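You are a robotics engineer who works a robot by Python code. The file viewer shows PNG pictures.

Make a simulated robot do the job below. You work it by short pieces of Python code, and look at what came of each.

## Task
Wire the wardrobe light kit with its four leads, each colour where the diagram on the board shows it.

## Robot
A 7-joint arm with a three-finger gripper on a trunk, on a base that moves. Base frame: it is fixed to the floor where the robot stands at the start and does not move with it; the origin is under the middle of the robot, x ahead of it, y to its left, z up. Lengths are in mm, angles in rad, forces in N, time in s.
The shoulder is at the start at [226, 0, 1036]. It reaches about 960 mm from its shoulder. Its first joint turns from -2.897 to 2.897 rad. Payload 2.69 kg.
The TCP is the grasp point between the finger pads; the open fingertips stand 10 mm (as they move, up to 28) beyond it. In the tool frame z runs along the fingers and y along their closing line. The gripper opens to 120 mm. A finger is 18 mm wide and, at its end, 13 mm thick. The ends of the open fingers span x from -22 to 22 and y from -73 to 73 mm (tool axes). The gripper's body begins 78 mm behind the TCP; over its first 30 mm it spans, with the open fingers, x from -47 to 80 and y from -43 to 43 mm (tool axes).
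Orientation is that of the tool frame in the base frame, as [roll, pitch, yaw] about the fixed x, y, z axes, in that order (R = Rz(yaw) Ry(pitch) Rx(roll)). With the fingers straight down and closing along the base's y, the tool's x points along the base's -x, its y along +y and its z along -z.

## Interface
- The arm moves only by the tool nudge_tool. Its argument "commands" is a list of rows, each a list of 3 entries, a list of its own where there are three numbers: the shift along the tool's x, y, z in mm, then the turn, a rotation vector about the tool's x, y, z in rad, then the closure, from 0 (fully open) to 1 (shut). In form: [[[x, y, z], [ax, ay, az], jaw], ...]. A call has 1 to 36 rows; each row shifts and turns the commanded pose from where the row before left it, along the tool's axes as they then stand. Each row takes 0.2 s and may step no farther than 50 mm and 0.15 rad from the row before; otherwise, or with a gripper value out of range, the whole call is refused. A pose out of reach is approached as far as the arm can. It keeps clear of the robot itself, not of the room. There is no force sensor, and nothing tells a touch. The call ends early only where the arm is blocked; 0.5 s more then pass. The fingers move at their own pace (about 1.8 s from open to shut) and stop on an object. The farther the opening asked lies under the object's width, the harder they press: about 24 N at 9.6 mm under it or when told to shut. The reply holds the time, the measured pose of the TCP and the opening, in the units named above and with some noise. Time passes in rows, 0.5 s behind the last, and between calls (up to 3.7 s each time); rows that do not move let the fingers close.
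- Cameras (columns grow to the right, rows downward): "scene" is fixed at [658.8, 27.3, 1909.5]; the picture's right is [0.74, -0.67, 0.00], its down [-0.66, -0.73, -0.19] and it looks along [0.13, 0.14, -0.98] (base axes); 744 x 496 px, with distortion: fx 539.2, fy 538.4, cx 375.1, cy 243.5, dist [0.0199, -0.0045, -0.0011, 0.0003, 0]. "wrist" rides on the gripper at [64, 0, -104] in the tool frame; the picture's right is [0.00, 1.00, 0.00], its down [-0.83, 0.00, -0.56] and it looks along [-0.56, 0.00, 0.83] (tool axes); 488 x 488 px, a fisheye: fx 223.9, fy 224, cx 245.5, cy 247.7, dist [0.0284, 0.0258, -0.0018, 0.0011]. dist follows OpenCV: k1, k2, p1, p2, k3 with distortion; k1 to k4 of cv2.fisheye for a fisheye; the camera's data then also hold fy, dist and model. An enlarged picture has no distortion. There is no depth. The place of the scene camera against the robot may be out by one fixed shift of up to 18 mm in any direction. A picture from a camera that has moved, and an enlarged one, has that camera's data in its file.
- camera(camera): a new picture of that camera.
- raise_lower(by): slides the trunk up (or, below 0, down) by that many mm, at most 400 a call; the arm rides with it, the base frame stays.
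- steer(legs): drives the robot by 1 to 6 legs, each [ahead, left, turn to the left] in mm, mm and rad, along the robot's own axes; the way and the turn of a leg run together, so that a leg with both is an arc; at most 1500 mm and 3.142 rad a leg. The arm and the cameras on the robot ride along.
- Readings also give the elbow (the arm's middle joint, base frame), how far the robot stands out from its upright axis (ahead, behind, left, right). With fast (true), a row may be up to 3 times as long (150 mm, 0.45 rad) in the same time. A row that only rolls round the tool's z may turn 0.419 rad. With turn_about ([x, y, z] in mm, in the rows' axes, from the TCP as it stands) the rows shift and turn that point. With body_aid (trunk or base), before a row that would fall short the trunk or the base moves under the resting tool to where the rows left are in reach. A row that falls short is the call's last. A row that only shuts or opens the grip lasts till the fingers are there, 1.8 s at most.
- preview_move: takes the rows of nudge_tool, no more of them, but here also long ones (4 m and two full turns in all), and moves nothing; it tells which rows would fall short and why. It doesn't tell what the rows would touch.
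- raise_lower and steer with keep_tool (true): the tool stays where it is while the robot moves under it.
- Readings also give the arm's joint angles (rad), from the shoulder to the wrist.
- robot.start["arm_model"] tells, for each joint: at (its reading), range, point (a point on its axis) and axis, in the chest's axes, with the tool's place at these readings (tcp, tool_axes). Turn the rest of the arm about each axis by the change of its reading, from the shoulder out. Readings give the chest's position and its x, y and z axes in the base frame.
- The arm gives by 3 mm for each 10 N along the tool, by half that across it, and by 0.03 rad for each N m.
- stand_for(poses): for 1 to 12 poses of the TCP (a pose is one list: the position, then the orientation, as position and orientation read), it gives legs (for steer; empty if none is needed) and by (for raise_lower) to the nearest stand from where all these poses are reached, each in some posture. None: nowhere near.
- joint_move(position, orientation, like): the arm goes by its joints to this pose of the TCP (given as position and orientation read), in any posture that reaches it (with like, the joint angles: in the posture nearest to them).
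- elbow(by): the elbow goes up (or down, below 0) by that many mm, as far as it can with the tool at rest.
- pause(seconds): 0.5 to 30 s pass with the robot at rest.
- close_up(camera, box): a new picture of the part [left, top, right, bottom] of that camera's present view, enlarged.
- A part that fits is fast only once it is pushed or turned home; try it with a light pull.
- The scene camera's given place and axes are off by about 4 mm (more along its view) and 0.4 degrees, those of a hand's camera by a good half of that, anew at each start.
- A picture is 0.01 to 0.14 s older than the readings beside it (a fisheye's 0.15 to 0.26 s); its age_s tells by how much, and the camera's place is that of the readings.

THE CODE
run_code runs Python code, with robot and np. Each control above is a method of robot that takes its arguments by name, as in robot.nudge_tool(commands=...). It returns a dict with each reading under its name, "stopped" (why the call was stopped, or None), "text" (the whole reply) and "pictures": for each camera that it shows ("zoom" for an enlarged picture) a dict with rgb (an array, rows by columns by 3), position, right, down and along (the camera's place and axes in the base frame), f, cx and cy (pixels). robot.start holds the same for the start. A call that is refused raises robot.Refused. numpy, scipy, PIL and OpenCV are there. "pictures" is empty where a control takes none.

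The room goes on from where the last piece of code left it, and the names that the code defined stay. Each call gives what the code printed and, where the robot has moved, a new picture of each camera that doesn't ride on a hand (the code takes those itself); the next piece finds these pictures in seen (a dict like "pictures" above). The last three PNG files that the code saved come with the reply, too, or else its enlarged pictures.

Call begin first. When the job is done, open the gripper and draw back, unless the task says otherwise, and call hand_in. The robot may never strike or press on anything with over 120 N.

Request:
begin()

```text
The code runs in /workdir/runs/start0.
t: 0.0
position: [503.0, -151.3, 1048.9]
orientation: [3.141, 0.0, 3.14]
opening: 120.0
joint angles: [-0.663, 1.854, 0.956, 2.157, 0.969, 1.883, 1.459]
elbow: [512.2, 187.6, 1154.2]
trunk travel left (down, up): [-613.0, 0.0]
robot x, y, heading: [-2.6, -3.0, 0.003]
stands out: [588.0, 306.0, 306.0, 306.0]
chest position: [126.7, -0.4, 1036.7]
chest axes: [[1.0, 0.0, 0.0], [0.0, 1.0, 0.0], [0.0, 0.0, 1.0]]
at 0 s; pictures: scene
```

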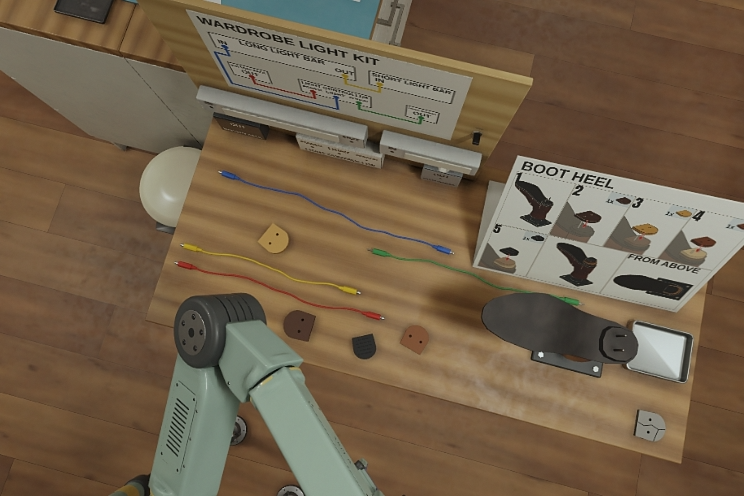

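```python
print(robot.start.keys())
print(robot.start['arm_model'])
print({k:v for k,v in robot.start['pictures']['scene'].items() if k!='rgb'})
from PIL import Image
def save(p,name):
    Image.fromarray(np.asarray(p['rgb']).astype(np.uint8)).save(name)
r=robot.close_up(camera='scene',box=[180,0,500,200])
print(r['text'])
save(r['pictures']['zoom'],'a.png')
print({k:v for k,v in r['pictures']['zoom'].items() if k!='rgb'}, r['pictures']['zoom']['rgb'].shape)
r=robot.camera(camera='wrist')
save(r['pictures']['wrist'],'b.png')
print({k:v for k,v in r['pictures']['wrist'].items() if k!='rgb'})
```

```text
dict_keys(['stopped', 'text', 't', 'position', 'orientation', 'opening', 'joint angles', 'elbow', 'trunk travel left (down, up)', 'robot x, y, heading', 'stands out', 'chest position', 'chest axes', 'pictures', 'arm_model'])
{'at': [-0.66323, 1.85354, 0.95609, 2.15723, 0.96901, 1.88269, 1.45997], 'range': [[-2.86234, 2.86234], [-1.15192, 2.16421], [-2.56563, 2.56563], [0.03491, 2.56563], [-2.86234, 2.86234], [-2.00713, 2.00713], [-3.00197, 3.00197]], 'point': [[100.0, 0.0, 100.0], [100.0, 0.0, 0.0], [181.7, 63.9, 30.1], [385.7, 186.6, 120.0], [403.1, 80.5, 174.3], [377.4, -151.0, 249.5], [377.4, -151.0, 179.5]], 'axis': [[0.0, 0.0, -1.0], [0.6157, -0.788, 0.0], [0.7567, 0.5912, 0.279], [0.5346, -0.3141, -0.7845], [-0.1053, -0.9459, 0.3069], [0.9939, -0.1107, 0.0], [0.0, -0.0001, -1.0]], 'slides': [False, False, False, False, False, False, False], 'tcp': [377.4, -151.0, 14.1], 'tool_axes': [[-1.0, 0.0, 0.0], [0.0, 1.0, -0.0001], [0.0, -0.0001, -1.0]]}
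{'position': array([ 658.8,   27.3, 1909.5]), 'right': array([ 0.7401, -0.6725,  0.    ]), 'down': array([-0.6603, -0.7266, -0.1898]), 'along': array([ 0.1277,  0.1405, -0.9818]), 'f': 539.2, 'cx': 375.1, 'cy': 243.5, 'fy': 538.4, 'dist': array([ 0.0199, -0.0045, -0.0011,  0.0003,  0.    ]), 'model': 'radial', 'age_s': 0.085}
2.33 times; it has an f, cx and cy of its own
{'position': array([ 658.8,   27.3, 1909.5]), 'right': array([ 0.7401, -0.6725,  0.    ]), 'down': array([-0.6603, -0.7266, -0.1898]), 'along': array([ 0.1277,  0.1405, -0.9818]), 'f': 1256.3, 'cx': 453.4, 'cy': 583.2, 'age_s': 0.085} (500, 744, 3)
{'position': array([ 440.8, -152.7, 1153.3]), 'right': array([-0.0052,  1.    , -0.    ]), 'down': array([0.8311, 0.0043, 0.5561]), 'along': array([ 0.5561,  0.0029, -0.8311]), 'f': 223.9, 'cx': 245.5, 'cy': 247.7, 'fy': 224.0, 'dist': array([ 0.0284,  0.0258, -0.0018,  0.0011]), 'model': 'fisheye', 'age_s': 0.21}
at 0 s; pictures: a.png, b.png
```

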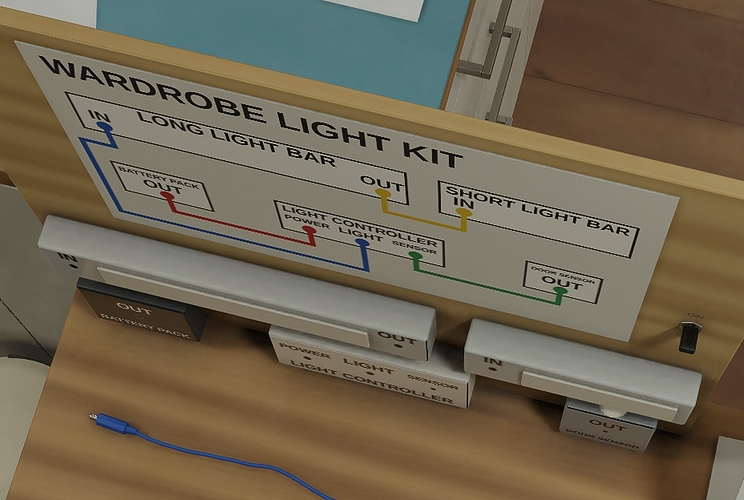

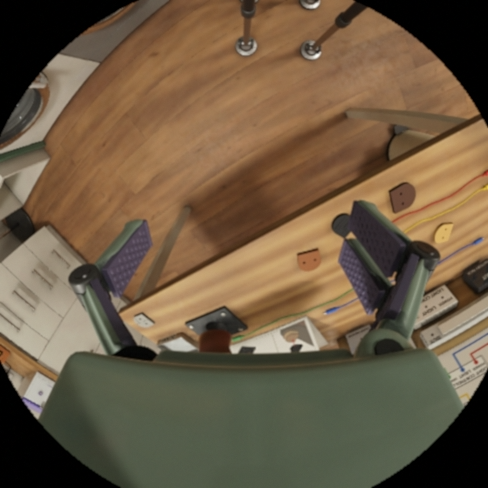

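```python
r=robot.close_up(camera='scene',box=[190,75,340,175]); save(r['pictures']['zoom'],'a.png'); Z1=r['pictures']['zoom']
r=robot.close_up(camera='scene',box=[340,105,490,205]); save(r['pictures']['zoom'],'b.png'); Z2=r['pictures']['zoom']
r=robot.close_up(camera='scene',box=[160,160,460,360]); save(r['pictures']['zoom'],'c.png'); Z3=r['pictures']['zoom']
```

```text
at 0 s; pictures: a.png, b.png, c.png
```

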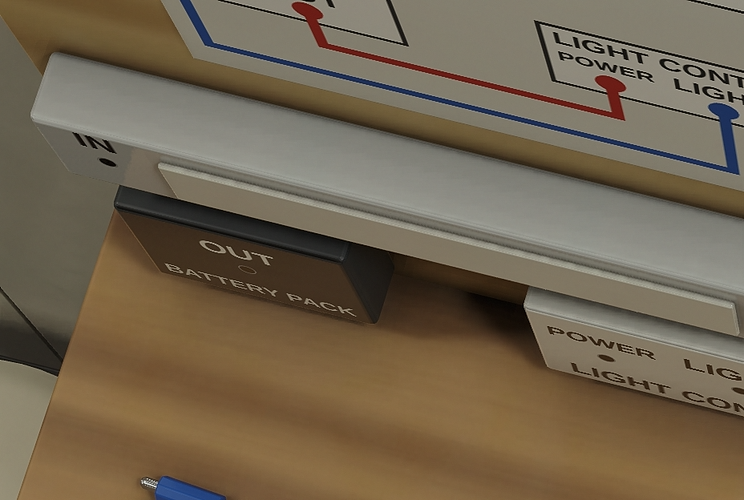

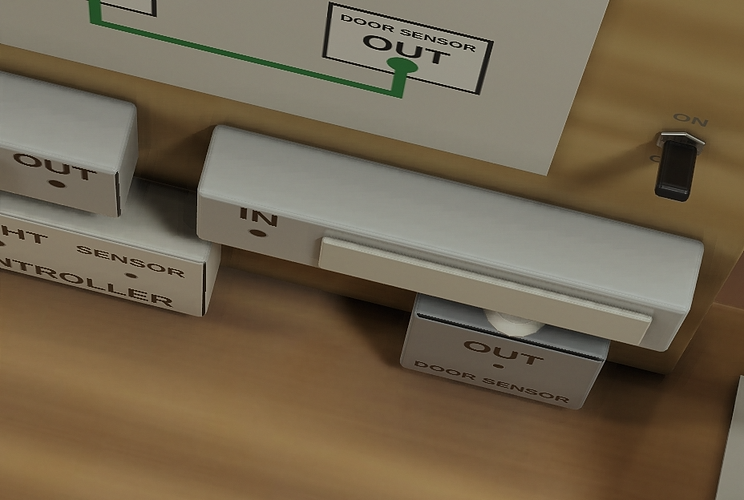

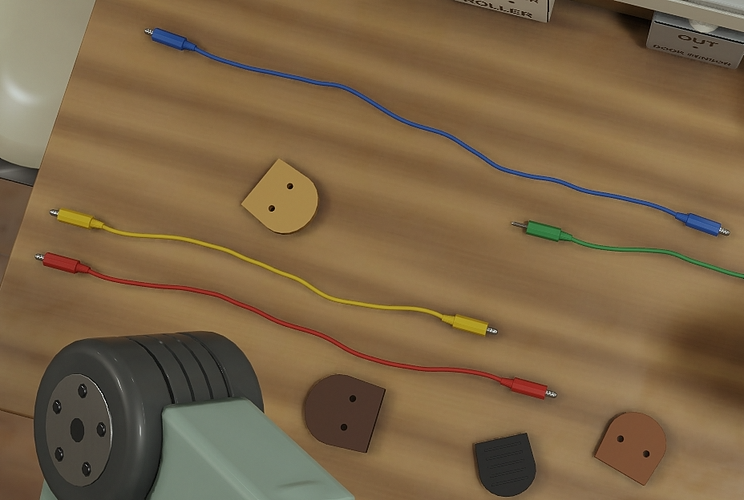

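```python
import cv2
from scipy.spatial.transform import Rotation as Rot
from PIL import Image, ImageDraw
def cam_R(p): return np.array([p['right'],p['down'],p['along']],float)
def ray(p,uv):
    u,v=uv; fy=p.get('fy',p['f'])
    K=np.array([[p['f'],0,p['cx']],[0,fy,p['cy']],[0,0,1.]])
    pt=np.array([[[u,v]]],float)
    if p.get('model')=='fisheye':
        xd=np.array([(u-p['cx'])/p['f'],(v-p['cy'])/fy]); td=np.linalg.norm(xd); k=p['dist']; th=td
        for _ in range(30):
            f=th*(1+k[0]*th**2+k[1]*th**4+k[2]*th**6+k[3]*th**8)-td
            df=1+3*k[0]*th**2+5*k[1]*th**4+7*k[2]*th**6+9*k[3]*th**8
            th-=f/df
        d=np.r_[xd/max(td,1e-9)*np.sin(th),np.cos(th)]
    elif 'dist' in p and p['dist'] is not None:
        n=cv2.undistortPoints(pt,K,np.array(p['dist'],float)).ravel(); d=np.r_[n,1]
    else: d=np.array([(u-p['cx'])/p['f'],(v-p['cy'])/fy,1])
    d=cam_R(p).T@d
    return np.array(p['position'],float),d/np.linalg.norm(d)
def proj(p,X):
    c=cam_R(p)@(np.array(X,float)-p['position']); fy=p.get('fy',p['f'])
    if p.get('model')=='fisheye':
        rr=np.hypot(c[0],c[1]); th=np.arctan2(rr,c[2]); k=p['dist']
        td=th*(1+k[0]*th**2+k[1]*th**4+k[2]*th**6+k[3]*th**8); n=c[:2]/max(rr,1e-9)*td
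    else:
        n=c[:2]/c[2]
        if 'dist' in p and p['dist'] is not None:
            k1,k2,p1,p2,k3=p['dist']; x,y=n; r2=x*x+y*y; s=1+k1*r2+k2*r2**2+k3*r2**3
            n=np.array([x*s+2*p1*x*y+p2*(r2+2*x*x), y*s+p1*(r2+2*y*y)+2*p2*x*y])
    return np.array([p['f']*n[0]+p['cx'],fy*n[1]+p['cy']])
def onz(p,uv,z):
    o,d=ray(p,uv); return o+d*(z-o[2])/d[2]
def tri(obs):
    A=np.zeros((3,3));b=np.zeros(3);rs=[]
    for p,uv in obs:
        o,d=ray(p,uv);M=np.eye(3)-np.outer(d,d);A+=M;b+=M@o;rs.append((o,M))
    X=np.linalg.solve(A,b)
    return X,[float(np.linalg.norm(M@(X-o))) for o,M in rs]
np.set_printoptions(precision=2,suppress=True)
S0=robot.start['pictures']['scene']
W0=robot.camera(camera='wrist')['pictures']['wrist']
for nm,a,b in [('orange',(415,339),(309,259)),('brown',(299,325),(402,197)),('yellow',(273,238),(443,233)),('grey',(650,426),(144,320))]:
    print(nm,tri([(S0,a),(W0,b)]))
r=robot.close_up(camera='scene',box=[345,230,469,330]); save(r['pictures']['zoom'],'a.png')
r=robot.close_up(camera='scene',box=[460,240,660,380]); save(r['pictures']['zoom'],'b.png')
r=robot.close_up(camera='scene',box=[160,200,284,284]); save(r['pictures']['zoom'],'c.png')
```

```text
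orange (array([730.9 , -13.13, 765.98]), [2.873075551584915, 2.8730755515849107])
brown (array([570.17, 169.77, 772.47]), [2.720512171972464, 2.7205121719723544])
yellow (array([650.98, 348.  , 770.04]), [1.4313875498792688, 1.4313875498790853])
grey (array([ 965.51, -458.53,  764.67]), [1.4483807543755276, 1.448380754375336])
at 0 s; pictures: a.png, b.png, c.png
```

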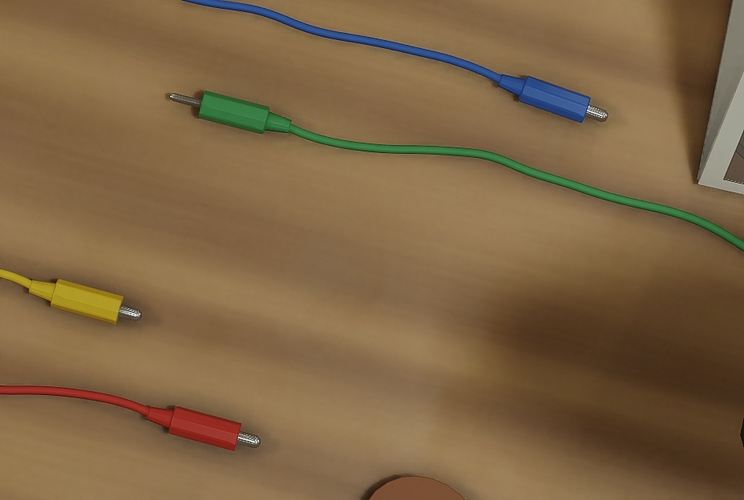

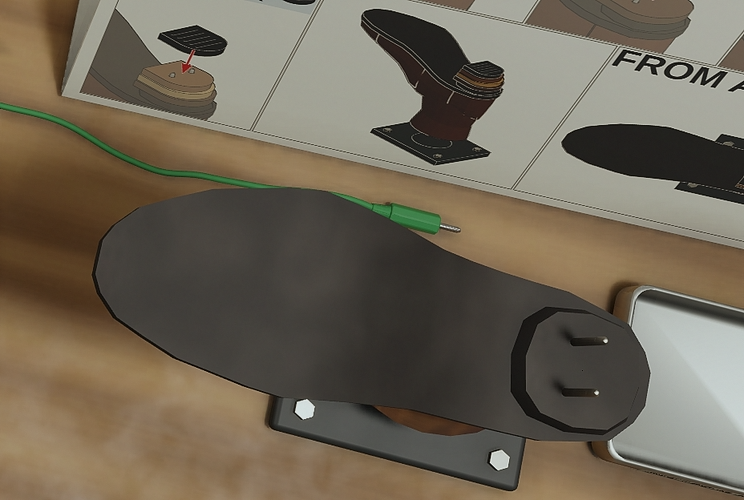

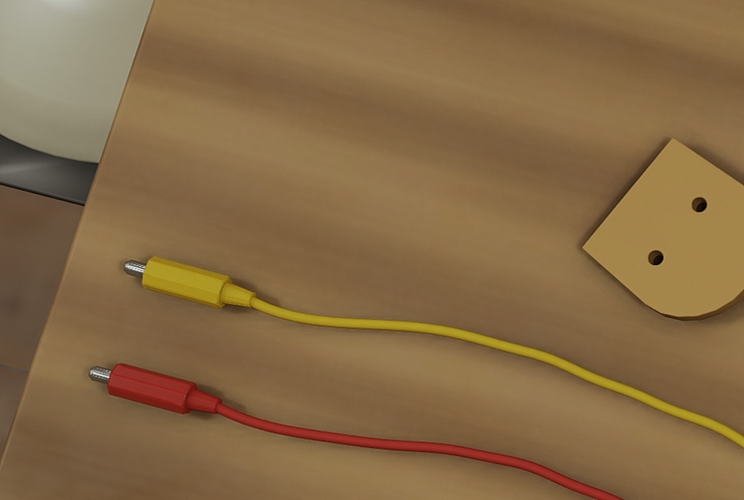

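```python
ZT=760
for nm,uv in dict(tFL=(147,320),tFR=(681,462),tBL=(214,118),boardR=(474,181),blueL=(229,176),blueR=(443,250),greenL=(380,253),greenR=(570,301),yL=(190,247),yR=(350,290),rL=(185,266),rR=(373,315),signL=(473,266),signR=(677,313),signBL=(488,181),bat1=(222,130),bat2=(266,140),con1=(300,149),con2=(381,168),ds1=(421,178),ds2=(457,187),plate1=(531,361),plate2=(601,377)).items():
    print(nm,onz(S0,uv,ZT))
print(robot.start['text'])
# a top-down map
def topmap(p,z,x0,x1,y0,y1,s=1.0):
    xs=np.arange(x1,x0,-s); ys=np.arange(y1,y0,-s)
    X,Y=np.meshgrid(xs,ys,indexing='ij'); P=np.stack([X,Y,np.full_like(X,z)],-1)
    return warp(p,P)
def projN(p,P):
    c=(P-p['position'])@cam_R(p).T; fy=p.get('fy',p['f'])
    if p.get('model')=='fisheye':
        rr=np.hypot(c[...,0],c[...,1]); th=np.arctan2(rr,c[...,2]); k=p['dist']
        td=th*(1+k[0]*th**2+k[1]*th**4+k[2]*th**6+k[3]*th**8); n=c[...,:2]/np.maximum(rr,1e-9)[...,None]*td[...,None]
    else:
        n=c[...,:2]/c[...,2:3]
        if p.get('dist') is not None:
            k1,k2,p1,p2,k3=p['dist']; x,y=n[...,0],n[...,1]; r2=x*x+y*y; s=1+k1*r2+k2*r2**2+k3*r2**3
            n=np.stack([x*s+2*p1*x*y+p2*(r2+2*x*x), y*s+p1*(r2+2*y*y)+2*p2*x*y],-1)
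    return np.stack([p['f']*n[...,0]+p['cx'],fy*n[...,1]+p['cy']],-1)
def warp(p,P):
    uv=projN(p,P).astype(np.float32)
    return cv2.remap(np.asarray(p['rgb']).astype(np.uint8),uv[...,0],uv[...,1],cv2.INTER_CUBIC)
Image.fromarray(topmap(S0,760.,200,1400,-700,900,1.6)).save('a.png')
```

```text
tFL [341.89 393.16 760.  ]
tFR [ 960.7  -549.29  760.  ]
tBL [733.04 651.96 760.  ]
boardR [1065.74  148.88  760.  ]
blueL [670.89 523.13 760.  ]
blueR [907.46  82.28 760.  ]
greenL [802.06 169.15 760.  ]
greenR [1030.52 -178.5   760.  ]
yL [506.51 455.39 760.  ]
yR [700.5  152.87 760.  ]
rL [472.59 429.98 760.  ]
rR [701.17  80.52 760.  ]
signL [931.01  13.5  760.  ]
signR [1178.08 -346.48  760.  ]
signBL [1088.65  128.    760.  ]
bat1 [728.15 617.5  760.  ]
bat2 [786.29 532.75 760.  ]
con1 [829.01 465.25 760.  ]
con2 [933.54 310.04 760.  ]
ds1 [983.61 233.06 760.  ]
ds2 [1028.29  164.26  760.  ]
plate1 [ 880.47 -210.67  760.  ]
plate2 [ 964.1  -329.88  760.  ]
t: 0.0
position: [503.0, -151.3, 1048.9]
orientation: [3.141, 0.0, 3.14]
opening: 120.0
joint angles: [-0.663, 1.854, 0.956, 2.157, 0.969, 1.883, 1.459]
elbow: [512.2, 187.6, 1154.2]
trunk travel left (down, up): [-613.0, 0.0]
robot x, y, heading: [-2.6, -3.0, 0.003]
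stands out: [588.0, 306.0, 306.0, 306.0]
chest position: [126.7, -0.4, 1036.7]
chest axes: [[1.0, 0.0, 0.0], [0.0, 1.0, 0.0], [0.0, 0.0, 1.0]]
at 0 s; pictures: a.png
```

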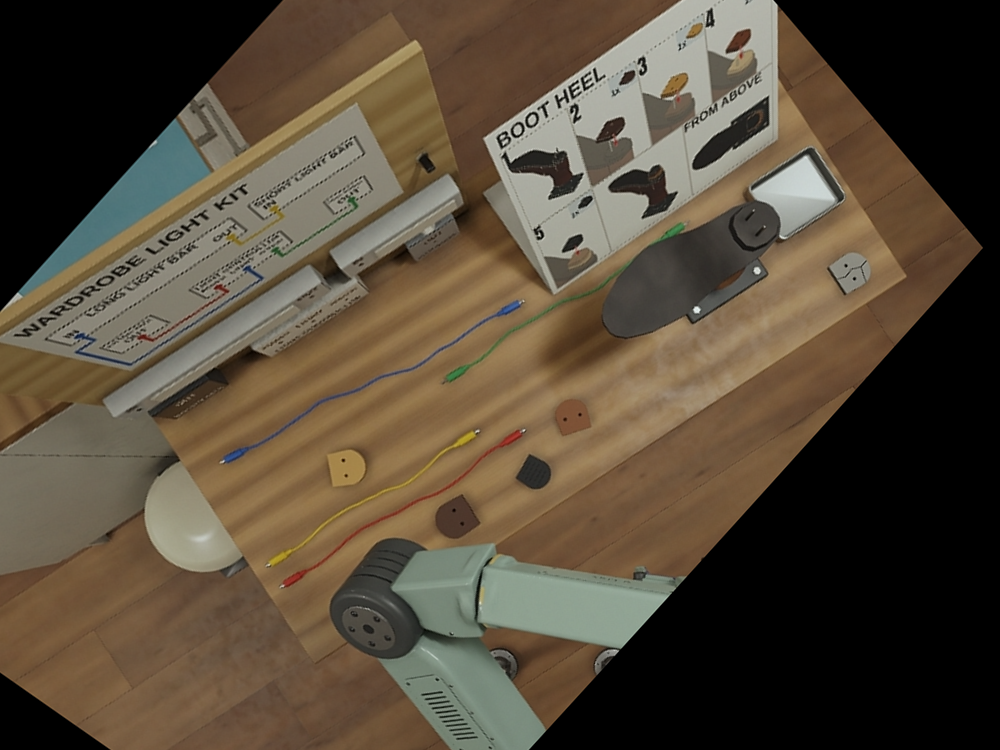

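```python
r=robot.steer(legs=[[0,0,0.581],[0,-100,0]])
print(r['text'])
for i in range(4):
    r=robot.pause(seconds=0.5); print(r['position'],r['orientation'],r['robot x, y, heading'])
w=robot.camera(camera='wrist'); print(w['text']); save(w['pictures']['wrist'],'b.png')
```

```text
t: 3.4
position: [557.2, 75.6, 1050.1]
orientation: [-3.14, -0.002, -2.547]
opening: 120.0
joint angles: [-0.663, 1.854, 0.956, 2.157, 0.969, 1.883, 1.459]
elbow: [377.3, 359.7, 1153.4]
trunk travel left (down, up): [-613.0, 0.0]
robot x, y, heading: [55.3, -80.3, 0.599]
stands out: [588.0, 306.0, 306.0, 306.0]
chest position: [160.4, -11.7, 1036.4]
chest axes: [[0.8274, 0.5617, 0.0], [-0.5617, 0.8274, 0.0003], [0.0002, -0.0003, 1.0]]
[557.2, 75.5, 1050.1] [-3.14, -0.002, -2.547] [55.5, -80.6, 0.599]
[557.2, 75.4, 1050.1] [-3.14, -0.002, -2.547] [55.6, -80.7, 0.599]
[557.2, 75.4, 1050.1] [-3.14, -0.002, -2.547] [55.6, -80.7, 0.599]
[557.2, 75.4, 1050.1] [-3.14, -0.002, -2.547] [55.6, -80.7, 0.599]
taken
at 5 s; pictures: scene, b.png
```

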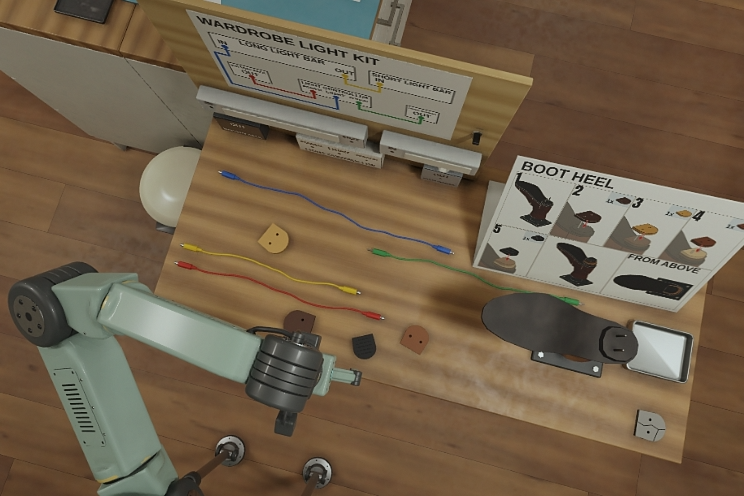

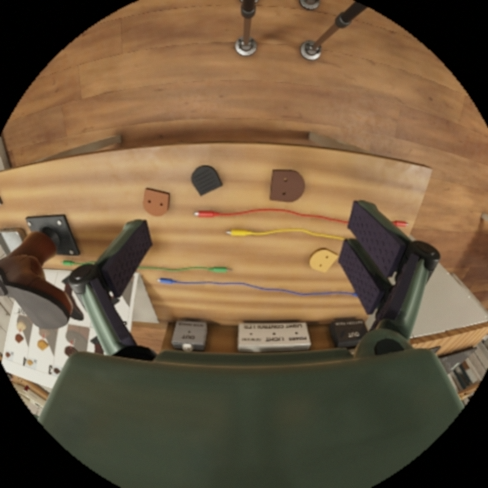

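```python
A=0.581
def frame(a):
    return np.array([[np.cos(a),-np.sin(a),0],[np.sin(a),np.cos(a),0],[0,0,1]])
TF=frame(A)
def T2B(p): return TF@np.array(p,float)
def B2T(p): return TF.T@np.array(p,float)
def Rtool(yaw,tilt,roll=0):
    a=A+yaw; f=np.array([np.cos(a),np.sin(a),0]); l=np.array([-np.sin(a),np.cos(a),0]); Z=np.array([0,0,1.])
    z=f*np.sin(tilt)-Z*np.cos(tilt); x=np.cross(l,z)
    return np.stack([x,l,z],1)@Rot.from_rotvec([0,0,roll]).as_matrix()
ST={'jaw':0.0}
def upd(r):
    ST['p']=np.array(r['position'],float); ST['R']=Rot.from_euler('xyz',r['orientation']).as_matrix(); ST['r']=r
    return r
def rows_to(p0,R0,p1,R1,jaw,step=40,astep=0.13):
    rv=Rot.from_matrix(R0.T@R1).as_rotvec()
    n=int(max(1,np.ceil(np.linalg.norm(p1-p0)/step),np.ceil(np.linalg.norm(rv)/astep)))
    rows=[];R=R0.copy()
    for i in range(n):
        rows.append([(R.T@((p1-p0)/n)).tolist(),(rv/n).tolist(),float(jaw)])
        R=R@Rot.from_rotvec(rv/n).as_matrix()
    return rows
def show():
    r=ST['r']; print('T',B2T(ST['p']),'open',r['opening'],'q',np.round(r['joint angles'],2),'elbowT',B2T(r['elbow']),'stopped',r['stopped'],'t',r['t'])
def run(rows,**k):
    for i in range(0,len(rows),36):
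        r=upd(robot.nudge_tool(commands=rows[i:i+36],**k))
        if r['stopped']: print('STOPPED',r['stopped'],r['text']); break
    return r
def goto(pT,R=None,jaw=None,step=40,astep=0.13,quiet=False,**k):
    if jaw is not None: ST['jaw']=jaw
    if R is None: R=ST['R']
    p1=T2B(pT)
    r=run(rows_to(ST['p'],ST['R'],p1,R,ST['jaw'],step,astep),**k)
    if not quiet:
        show(); print('  err',B2T(ST['p']-p1),np.round(Rot.from_matrix(R.T@ST['R']).as_rotvec(),4).tolist())
    return r
def prev(pT,R):
    r=robot.preview_move(commands=rows_to(ST['p'],ST['R'],T2B(pT),R,ST['jaw'])[:36]); print(r['text'])
def wpic(): return robot.camera(camera='wrist')['pictures']['wrist']
def zoom(cam,box): return robot.close_up(camera=cam,box=[float(b) for b in box])['pictures']['zoom']
def saveW(p,name,s=2):
    im=np.asarray(p['rgb']).astype(np.uint8)[::-1,::-1]
    Image.fromarray(cv2.resize(im,None,fx=s,fy=s,interpolation=cv2.INTER_CUBIC)).save(name)
upd(robot.pause(seconds=0.5)); show()
for nm,uv in dict(tFL=(147,320),tFR=(681,462),tBL=(214,118),boardR=(474,181),blueL=(229,176),blueR=(443,250),greenL=(380,253),greenR=(570,301),yL=(190,247),yR=(350,290),rL=(185,266),rR=(373,315),signL=(473,266),signR=(677,313),signBL=(488,181),bat1=(222,130),bat2=(266,140),con1=(300,149),con2=(381,168),ds1=(421,178),ds2=(457,187),plate1=(531,361),plate2=(601,377),yheel=(273,238),brown=(299,325),black=(364,346),orange=(415,339)).items():
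    print(nm,B2T(onz(S0,uv,ZT)))
prev([720,-150,1000],Rtool(0,np.radians(60)))
```

```text
T [ 507.16 -242.8  1050.1 ] open 120.0 q [-0.66  1.85  0.96  2.16  0.97  1.88  1.46] elbowT [ 512.82   93.59 1153.4 ] stopped None t 5.9
tFL [501.58 141.   760.  ]
tFR [ 501.58 -986.45  760.  ]
tBL [970.59 142.64 760.  ]
boardR [ 972.58 -460.49  760.  ]
blueL [847.94  69.07 760.  ]
blueR [ 803.72 -429.29  760.  ]
greenL [ 763.29 -298.82  760.  ]
greenR [ 763.45 -714.82  760.  ]
yL [673.34 102.66 760.  ]
yR [ 669.46 -256.69  760.  ]
rL [631.05 100.04 760.  ]
rR [ 630.31 -317.54  760.  ]
signL [ 785.65 -499.71  760.  ]
signR [ 794.61 -936.23  760.  ]
signBL [ 980.27 -490.51  760.  ]
bat1 [947.59 116.53 760.  ]
bat2 [949.68  13.77 760.  ]
con1 [948.34 -66.1  760.  ]
con2 [ 950.53 -253.21  760.  ]
ds1 [ 950.13 -345.05  760.  ]
ds2 [ 949.72 -427.08  760.  ]
plate1 [ 620.37 -659.35  760.  ]
plate2 [ 624.84 -804.9   760.  ]
yheel [737.31 -65.3  760.  ]
brown [ 571.09 -171.66  760.  ]
black [ 563.12 -315.43  760.  ]
orange [ 603.83 -415.41  760.  ]
every row is in reach
at 6 s; pictures: scene
```

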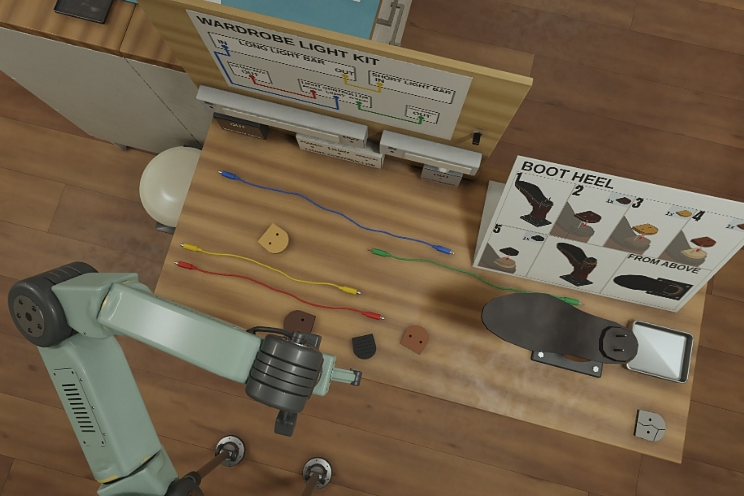

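```python
goto([720,-150,1000],Rtool(0,np.radians(50)))
W1=wpic(); saveW(W1,'a.png')
```

```text
T [ 719.5  -151.34 1000.9 ] open 120.0 q [-1.02  1.73  1.25  2.37  2.09  1.49  1.78] elbowT [ 435.31  190.9  1104.5 ] stopped None t 8.1
  err [-0.5  -1.34  0.9 ] [-0.003, -0.0033, 0.0022]
at 8 s; pictures: scene, a.png
```

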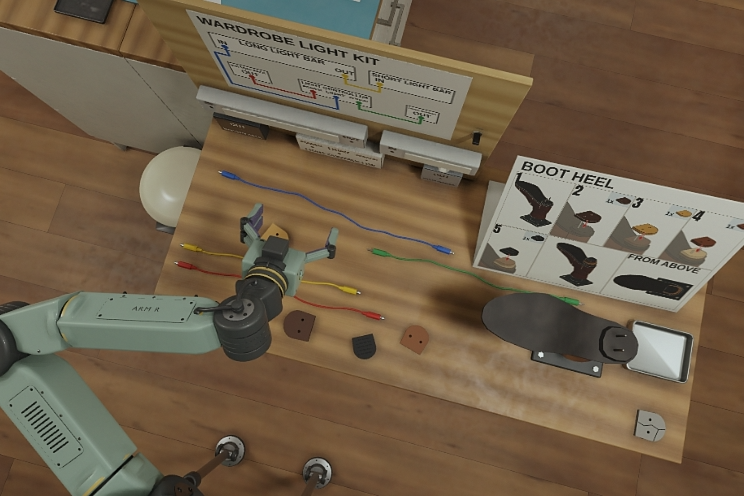

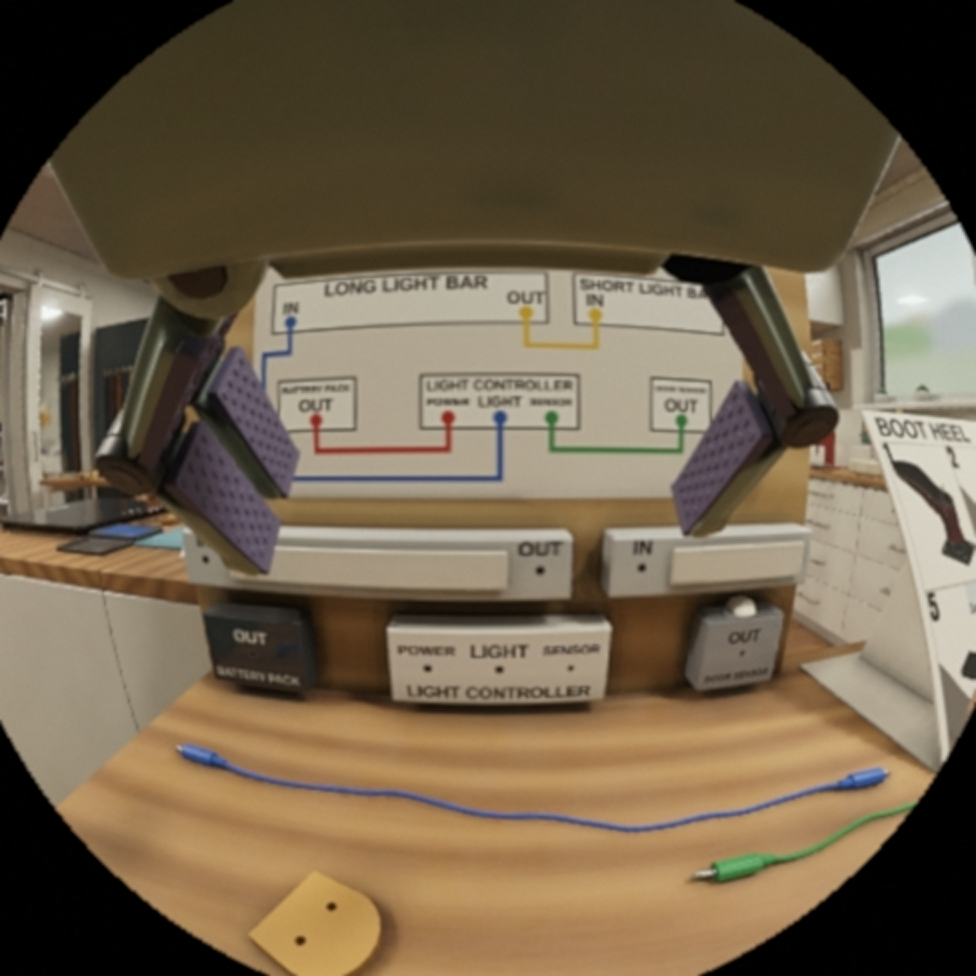

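```python
Rr=Rtool(0,np.radians(90),0)
prev([760,-200,1150],Rr)
goto([760,-200,1150],Rr,jaw=0.9)
run([[[0,0,0],[0,0,0],0.9]]*5); show()
c=proj(S0,ST['p']-60*ST['R'][:,2]); 
Zg1=zoom('scene',[c[0]-105,c[1]-70,c[0]+105,c[1]+70])
def toolview(p,ax1,ax2,r1,r2,s=0.25,off=(0,0,0),grid=10):
    a=np.arange(r1[0],r1[1],s); b=np.arange(r2[1],r2[0],-s)
    Aa,Bb=np.meshgrid(a,b); R=ST['R']
    P=ST['p']+R@np.array(off,float)+Aa[...,None]*R[:,ax1]+Bb[...,None]*R[:,ax2]
    im=warp(p,P).copy()
    for g in range(int(np.ceil(r1[0]/grid))*grid,int(r1[1]),grid):
        x=int((g-r1[0])/s); cv2.line(im,(x,0),(x,8),(255,255,255),1)
        if g%20==0: cv2.putText(im,str(g),(x-8,20),0,0.35,(255,255,255),1)
    for g in range(int(np.ceil(r2[0]/grid))*grid,int(r2[1]),grid):
        y=int((r2[1]-g)/s); cv2.line(im,(0,y),(8,y),(255,255,255),1)
        if g%20==0: cv2.putText(im,str(g),(10,y+4),0,0.35,(255,255,255),1)
    cv2.drawMarker(im,(int(-r1[0]/s),int(r2[1]/s)),(255,0,0),0,12,1)
    return im
Image.fromarray(toolview(Zg1,1,2,(-100,100),(-160,50))).save('a.png')
W2=wpic(); saveW(W2,'b.png')
```

```text
every row is in reach
T [ 762.63 -199.15 1150.5 ] open 28.6 q [-0.9   1.84  1.3   2.37  2.76  1.49  1.56] elbowT [ 463.88  158.62 1139.7 ] stopped None t 9.8
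  err [2.63 0.85 0.5 ] [-0.007, -0.0006, -0.0038]
T [ 762.7  -197.41 1151.  ] open 11.6 q [-0.9   1.83  1.3   2.37  2.76  1.49  1.56] elbowT [ 467.56  155.49 1140.1 ] stopped None t 10.8
at 11 s; pictures: scene, a.png, b.png
```

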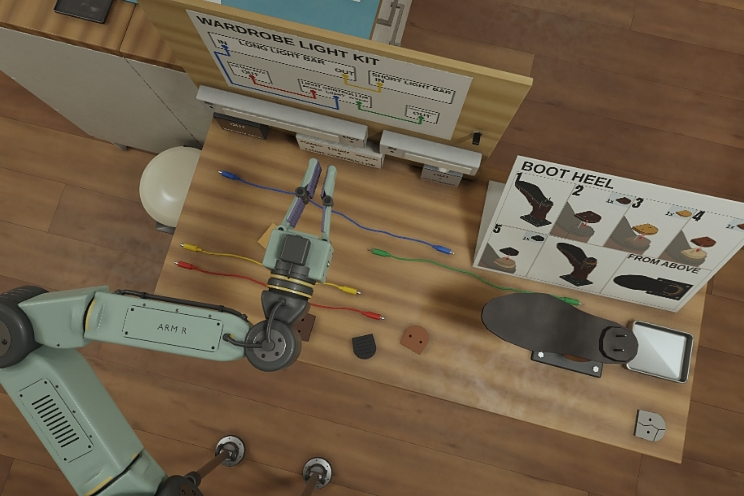

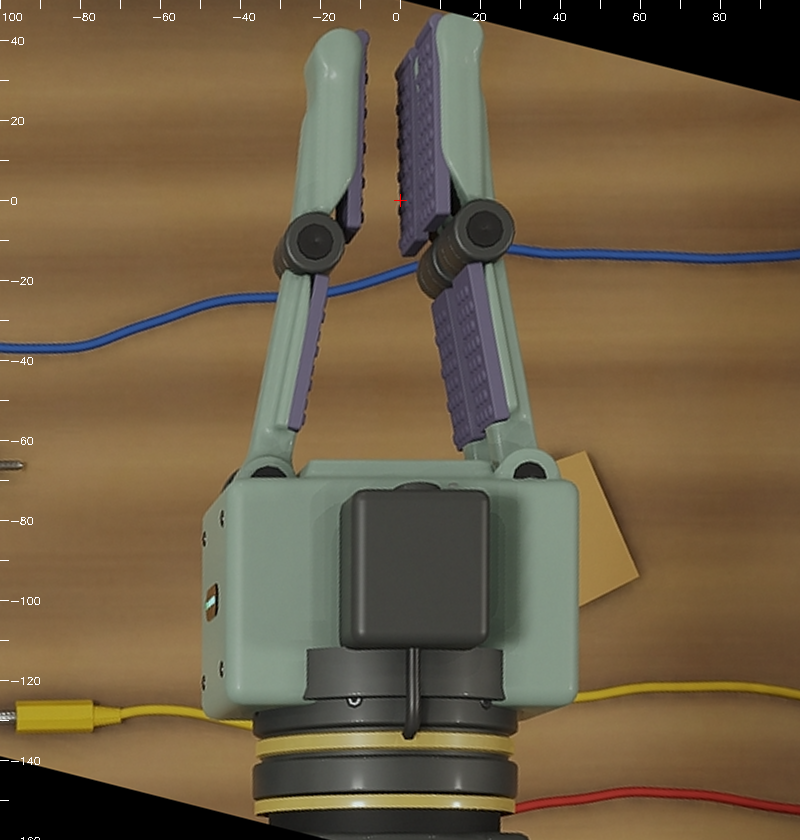

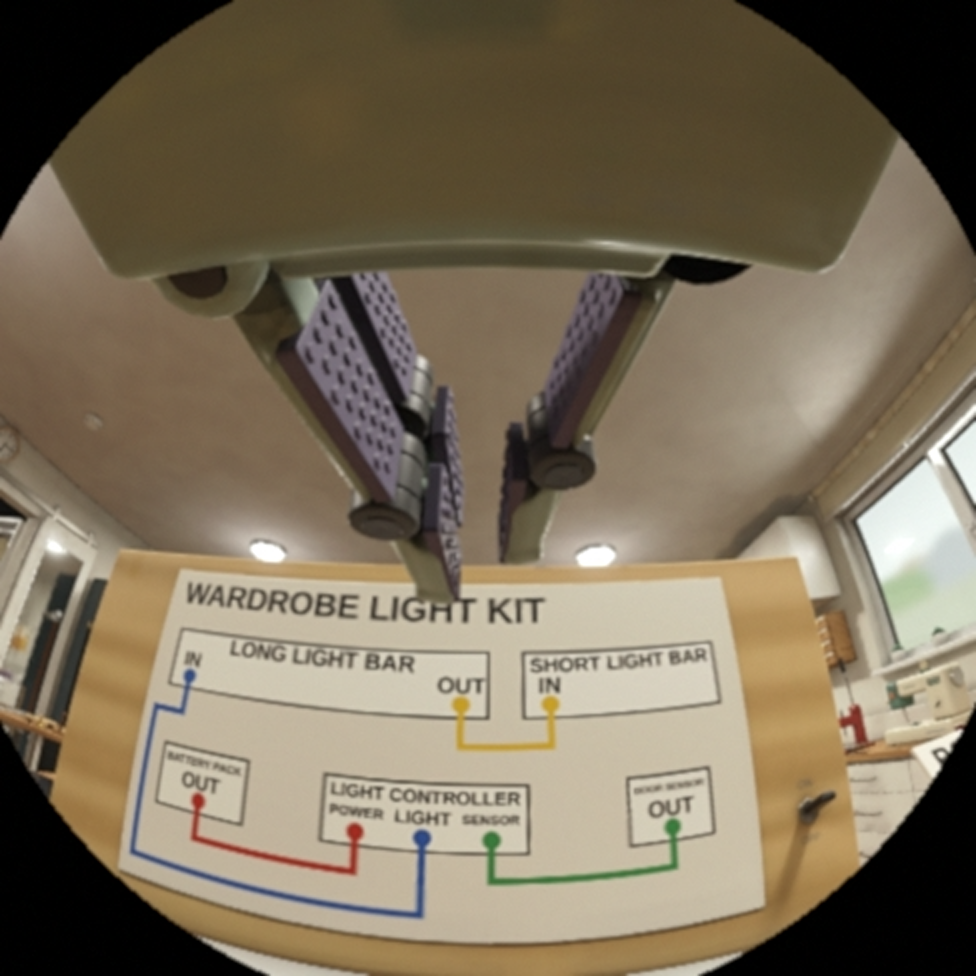

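```python
Rr=Rtool(0,np.radians(90),np.radians(-90))
prev([740,-200,1150],Rr)
goto([740,-200,1150],Rr,jaw=0.9)
c=proj(S0,ST['p']-70*ST['R'][:,2]); 
Zg2=zoom('scene',[c[0]-135,c[1]-110,c[0]+135,c[1]+110])
Image.fromarray(toolview(Zg2,0,2,(-100,120),(-200,60),s=0.28)).save('a.png')
c=proj(S0,ST['p']+10*ST['R'][:,2]); 
Zg3=zoom('scene',[c[0]-62,c[1]-41,c[0]+62,c[1]+41])
Image.fromarray(toolview(Zg3,0,2,(-50,50),(-40,60),s=0.12)).save('b.png')
print(ST['R'])
```

```text
every row is in reach
T [ 737.23 -200.3  1148.6 ] open 11.6 q [-0.84  1.64  1.2   2.44  2.82  1.61  0.18] elbowT [ 483.83  153.3  1073.4 ] stopped None t 13.8
  err [-2.77 -0.3  -1.4 ] [-0.0012, 0.0022, -0.004]
[[ 0.55  0.    0.84]
 [-0.84 -0.    0.55]
 [ 0.   -1.   -0.  ]]
at 14 s; pictures: scene, a.png, b.png
```

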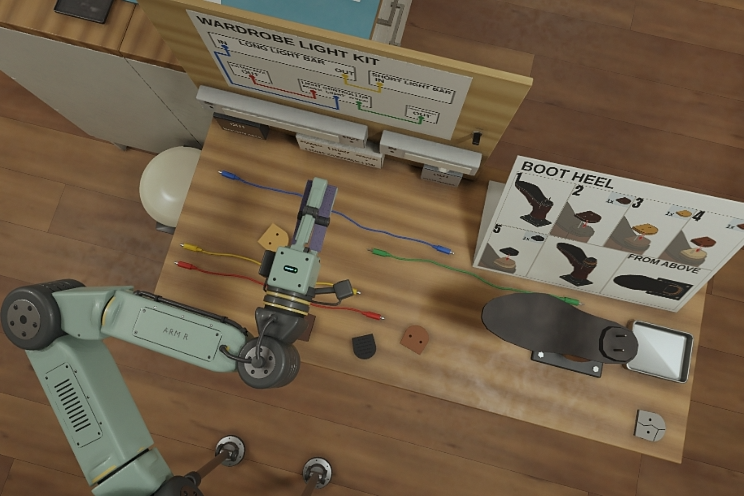

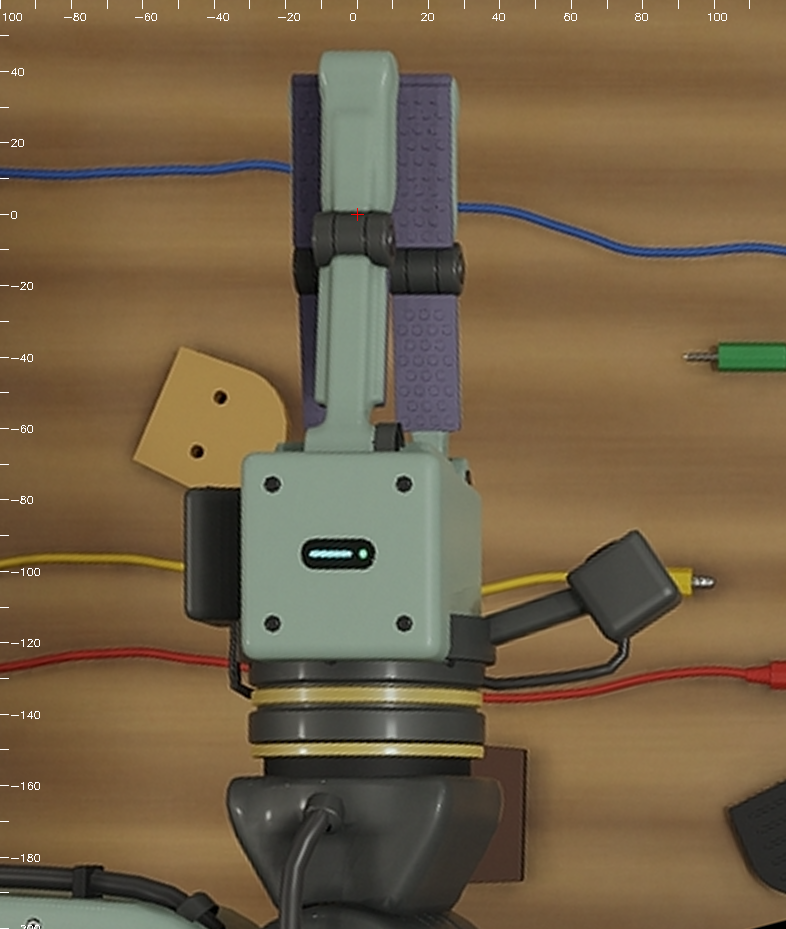

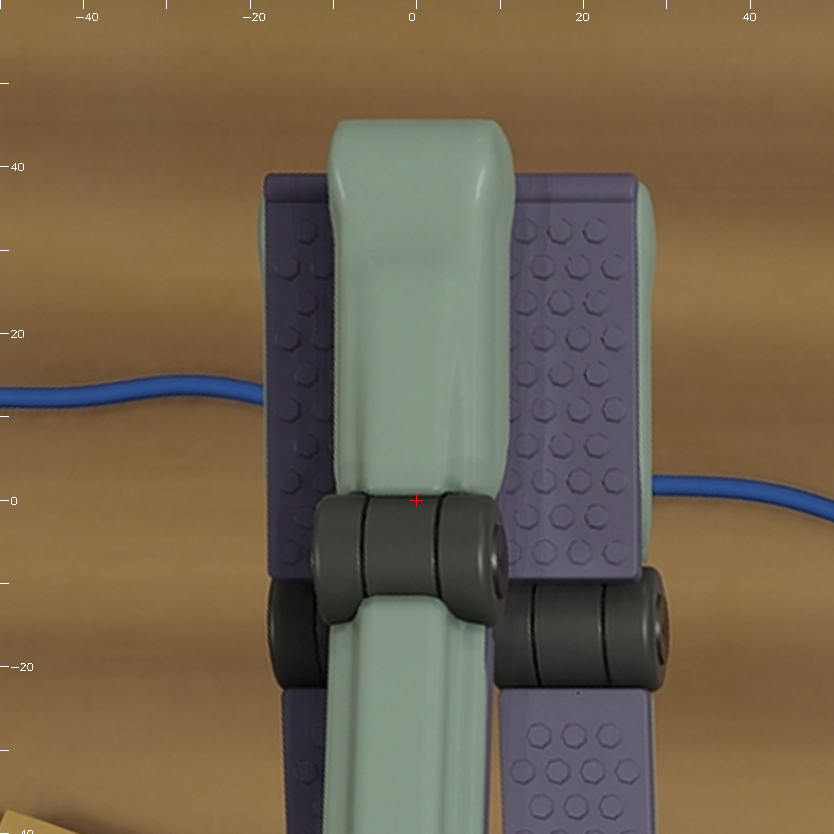

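```python
goto([740,-200,1100],Rtool(0,np.radians(70)),jaw=0.0)
goto([820,-160,880],Rtool(0,np.radians(35)),jaw=0.0)
W3=wpic(); saveW(W3,'a.png')
print(ST['r']['trunk travel left (down, up)'])
```

```text
T [ 741.06 -200.66 1100.4 ] open 120.2 q [-0.92  1.9   1.22  2.35  2.31  1.48  1.61] elbowT [ 452.04  154.44 1162.4 ] stopped None t 17.0
  err [ 1.06 -0.66  0.4 ] [0.0017, 0.0007, 0.0063]
T [ 819.38 -159.73  880.5 ] open 120.2 q [-0.83  1.68  1.55  1.95  2.02  1.29  1.95] elbowT [ 492.7  146.4 1077.8] stopped None t 18.7
  err [-0.62  0.27  0.5 ] [0.0044, 0.0018, -0.0046]
[-613.0, 0.0]
at 19 s; pictures: scene, a.png
```

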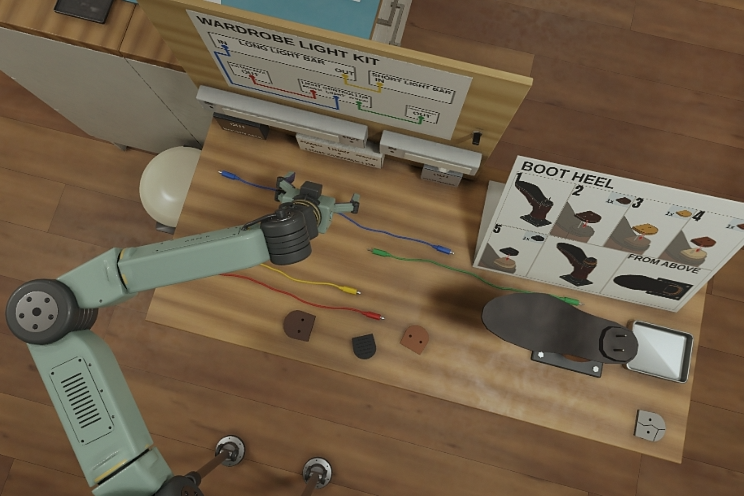

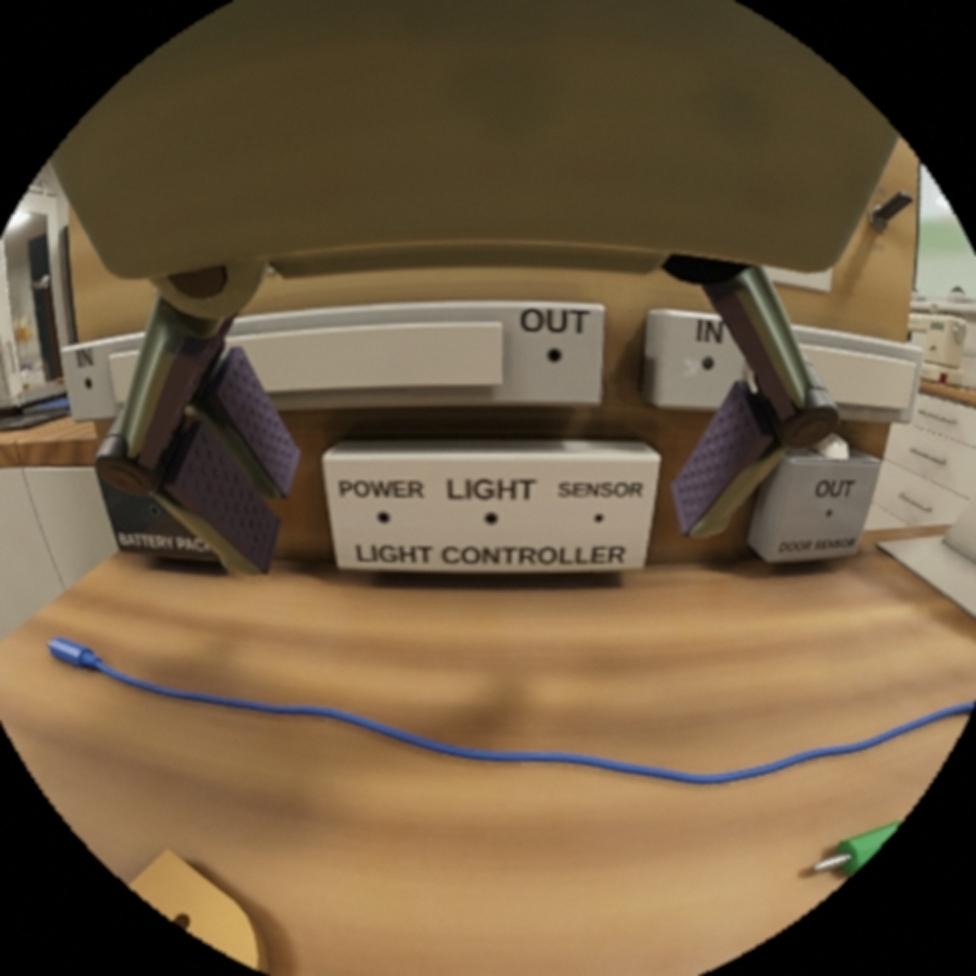

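```python
def fl(x,y): return (487-((x+0.5)/2-0.5),487-((y+0.5)/2-0.5))
s1=dict(LIN=(205,559),LOUT=(540,570),SIN=(641,567),BAT=(251,654),POW=(427,668),LIG=(499,669),SEN=(570,668),DOOR=(742,653))
s3=dict(LIN=(88,383),LOUT=(554,355),SIN=(708,363),BAT=(154,510),POW=(383,517),LIG=(491,518),SEN=(599,518),DOOR=(829,513))
SK={}
for k in s1:
    X,e=tri([(W1,fl(*s1[k])),(W3,fl(*s3[k]))]); SK[k]=B2T(X); print(k,SK[k],np.round(e,2))
def zat(XT,half=41,W=None):
    if W is None: W=wpic()
    c=proj(W,T2B(XT)); return zoom('wrist',[c[0]-half,c[1]-half,c[0]+half,c[1]+half])
def saveZ(p,name,s=1,marks=()):
    im=np.asarray(p['rgb']).astype(np.uint8)[::-1,::-1].copy(); h,w=im.shape[:2]
    if s!=1: im=cv2.resize(im,None,fx=s,fy=s,interpolation=cv2.INTER_CUBIC)
    for m in marks:
        c=proj(p,T2B(m)); c=((np.array([w-1,h-1])-c)+0.5)*s-0.5
        cv2.drawMarker(im,(int(round(c[0])),int(round(c[1]))),(255,0,255),0,9,1)
    if name: Image.fromarray(im).save(name)
    return im
z=zat(SK['LIG'],W=W3); saveZ(z,'a.png',marks=[SK['LIG']]); print({k:v for k,v in z.items() if k!='rgb'},z['rgb'].shape)
z=zat(SK['SEN'],W=W3); saveZ(z,'b.png',marks=[SK['SEN']]); print({k:v for k,v in z.items() if k!='rgb'},z['rgb'].shape)
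print({k:v for k,v in W3.items() if k!='rgb'})
print(ST['R'].T@(W3['position']-ST['p']), cam_R(W3)@ST['R'])
```

```text
LIN [944.73 106.19 905.29] [1.98 1.98]
LOUT [ 942.66 -196.31  906.86] [0.48 0.48]
SIN [ 933.92 -279.16  909.08] [1.19 1.19]
BAT [946.21  70.73 812.1 ] [1.86 1.86]
POW [958.3  -98.16 805.9 ] [1.17 1.17]
LIG [ 978.49 -165.22  795.18] [0.54 0.54]
SEN [ 932.42 -224.8   819.67] [1.89 1.89]
DOOR [ 922.99 -382.57  824.79] [1.09 1.09]
{'position': array([681.1, 254. , 928.4]), 'right': array([-0.55,  0.83, -0.01]), 'down': array([0.3 , 0.21, 0.93]), 'along': array([ 0.78,  0.51, -0.36]), 'f': 1289.0, 'cx': 264.3, 'cy': 361.2, 'age_s': 0.232} (488, 488, 3)
{'position': array([681.1, 254. , 928.4]), 'right': array([-0.55,  0.83, -0.01]), 'down': array([0.3 , 0.21, 0.93]), 'along': array([ 0.78,  0.51, -0.36]), 'f': 1210.4, 'cx': 572.6, 'cy': 352.4, 'age_s': 0.232} (488, 488, 3)
{'position': array([681.1, 254. , 928.4]), 'right': array([-0.55,  0.83, -0.01]), 'down': array([0.3 , 0.21, 0.93]), 'along': array([ 0.78,  0.51, -0.36]), 'f': 223.9, 'cx': 245.5, 'cy': 247.7, 'fy': 224.0, 'dist': array([ 0.03,  0.03, -0.  ,  0.  ]), 'model': 'fisheye', 'age_s': 0.232}
[  63.34   -1.93 -102.56] [[ 0.    1.   -0.  ]
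 [-0.83  0.   -0.56]
 [-0.56  0.    0.83]]
at 19 s; pictures: a.png, b.png
```

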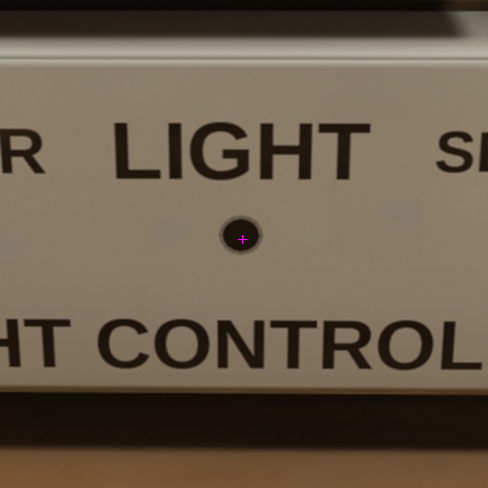

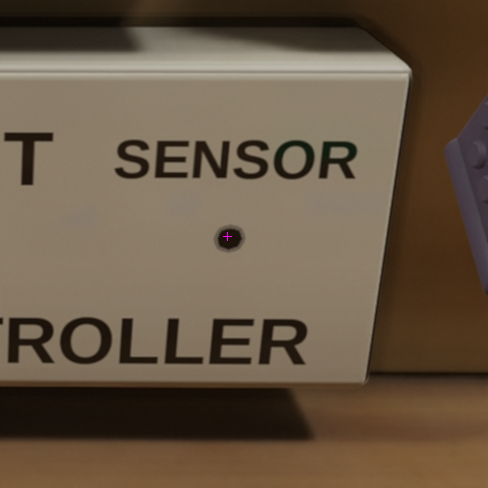

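```python
def findhole(z,XT,rad=60,dark=False):
    g=np.asarray(z['rgb']).astype(float).mean(2); c=proj(z,T2B(XT))
    dist=np.dot(T2B(XT)-z['position'],z['along']); sc=z['f']/dist
    gb=cv2.GaussianBlur(g,(0,0),1.0)
    x0,y0=int(max(0,c[0]-rad)),int(max(0,c[1]-rad)); sub=gb[y0:int(c[1]+rad),x0:int(c[0]+rad)]
    bg=np.percentile(sub,70); lo=sub.min(); m=(sub<(lo+0.35*(bg-lo))).astype(np.uint8)
    n,lab,st,ce=cv2.connectedComponentsWithStats(m); best=None
    for i in range(1,n):
        x,y,w,h,a=st[i]
        if x==0 or y==0 or x+w>=m.shape[1] or y+h>=m.shape[0] or a<30: continue
        cn=cv2.findContours((lab==i).astype(np.uint8),cv2.RETR_EXTERNAL,cv2.CHAIN_APPROX_NONE)[0][0]
        if len(cn)<8: continue
        el=cv2.fitEllipse(cn); fill=a/(np.pi/4*(el[1][0]+1)*(el[1][1]+1))
        if not 0.88<fill<1.12: continue
        if not 2.5<max(el[1])/sc<10: continue
        d=np.hypot(ce[i][0]+x0-c[0],ce[i][1]+y0-c[1])
        if best is None or d<best[0]: best=(d,ce[i]+[x0,y0],max(el[1])/sc)
    return None if best is None else (best[1],best[2])
SK=dict(LIN=[940,103,906],LOUT=[940,-196,906],SIN=[940,-282,906],BAT=[940,66,814],POW=[940,-103,814],LIG=[940,-165,814],SEN=[940,-227,814],DOOR=[940,-392,814])
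SK={k:np.array(v,float) for k,v in SK.items()}
OBS=[]
def survey(keys,rad=100):
    upd(robot.pause(seconds=0.6)); W=wpic(); ims=[]
    print('cam in tool',ST['R'].T@(W['position']-ST['p']))
    for k in keys:
        c=proj(W,T2B(SK[k]))
        if np.hypot(c[0]-245,c[1]-247)>190 or c[1]>340: continue
        z=zat(SK[k],W=W); h=findhole(z,SK[k],rad)
        im=np.asarray(z['rgb']).astype(np.uint8).copy()
        OBS.append(dict(k=k,z=z,uv=None if h is None else h[0],p=ST['p'].copy(),R=ST['R'].copy(),t=ST['r']['t'],q=ST['r']['joint angles']))
        if h is not None: cv2.drawMarker(im,tuple(int(round(a)) for a in h[0]),(0,255,0),0,9,1)
        im=im[::-1,::-1][122:366,122:366].copy(); cv2.putText(im,f'{len(OBS)-1} {k} '+('' if h is None else f'{h[1]:.1f}'),(4,14),0,0.5,(0,255,255),1); ims.append(im)
    return ims
def sheet(ims,name,n=6):
    h,w=ims[0].shape[:2]; rows=[]
    for i in range(0,len(ims),n):
        rr=ims[i:i+n]; rr=rr+[np.zeros((h,w,3),np.uint8)]*(n-len(rr)); rows.append(np.hstack(rr))
    Image.fromarray(np.vstack(rows)).save(name)
ims=survey(SK)
goto([830,0,880],Rtool(0,np.radians(35))); ims+=survey(SK)
goto([840,-320,880],Rtool(0,np.radians(35))); ims+=survey(SK)
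sheet(ims,'a.png')
```

```text
cam in tool [  64.8    -1.18 -102.89]
T [829.48   1.23 877.8 ] open 120.2 q [-1.14  1.63  1.53  1.89  1.93  1.15  2.31] elbowT [ 404.53  217.81 1060.  ] stopped None t 20.7
  err [-0.52  1.23 -2.2 ] [0.0004, -0.0001, -0.0046]
cam in tool [  64.43   -0.77 -103.88]
T [ 839.7  -320.46  881.7 ] open 120.2 q [-0.39  1.69  1.59  1.7   2.05  1.39  1.8 ] elbowT [ 570.46   13.04 1082.  ] stopped None t 23.5
  err [-0.3  -0.46  1.7 ] [-0.0049, 0.0008, 0.0053]
cam in tool [  65.22   -0.33 -101.83]
at 24 s; pictures: scene, a.png
```

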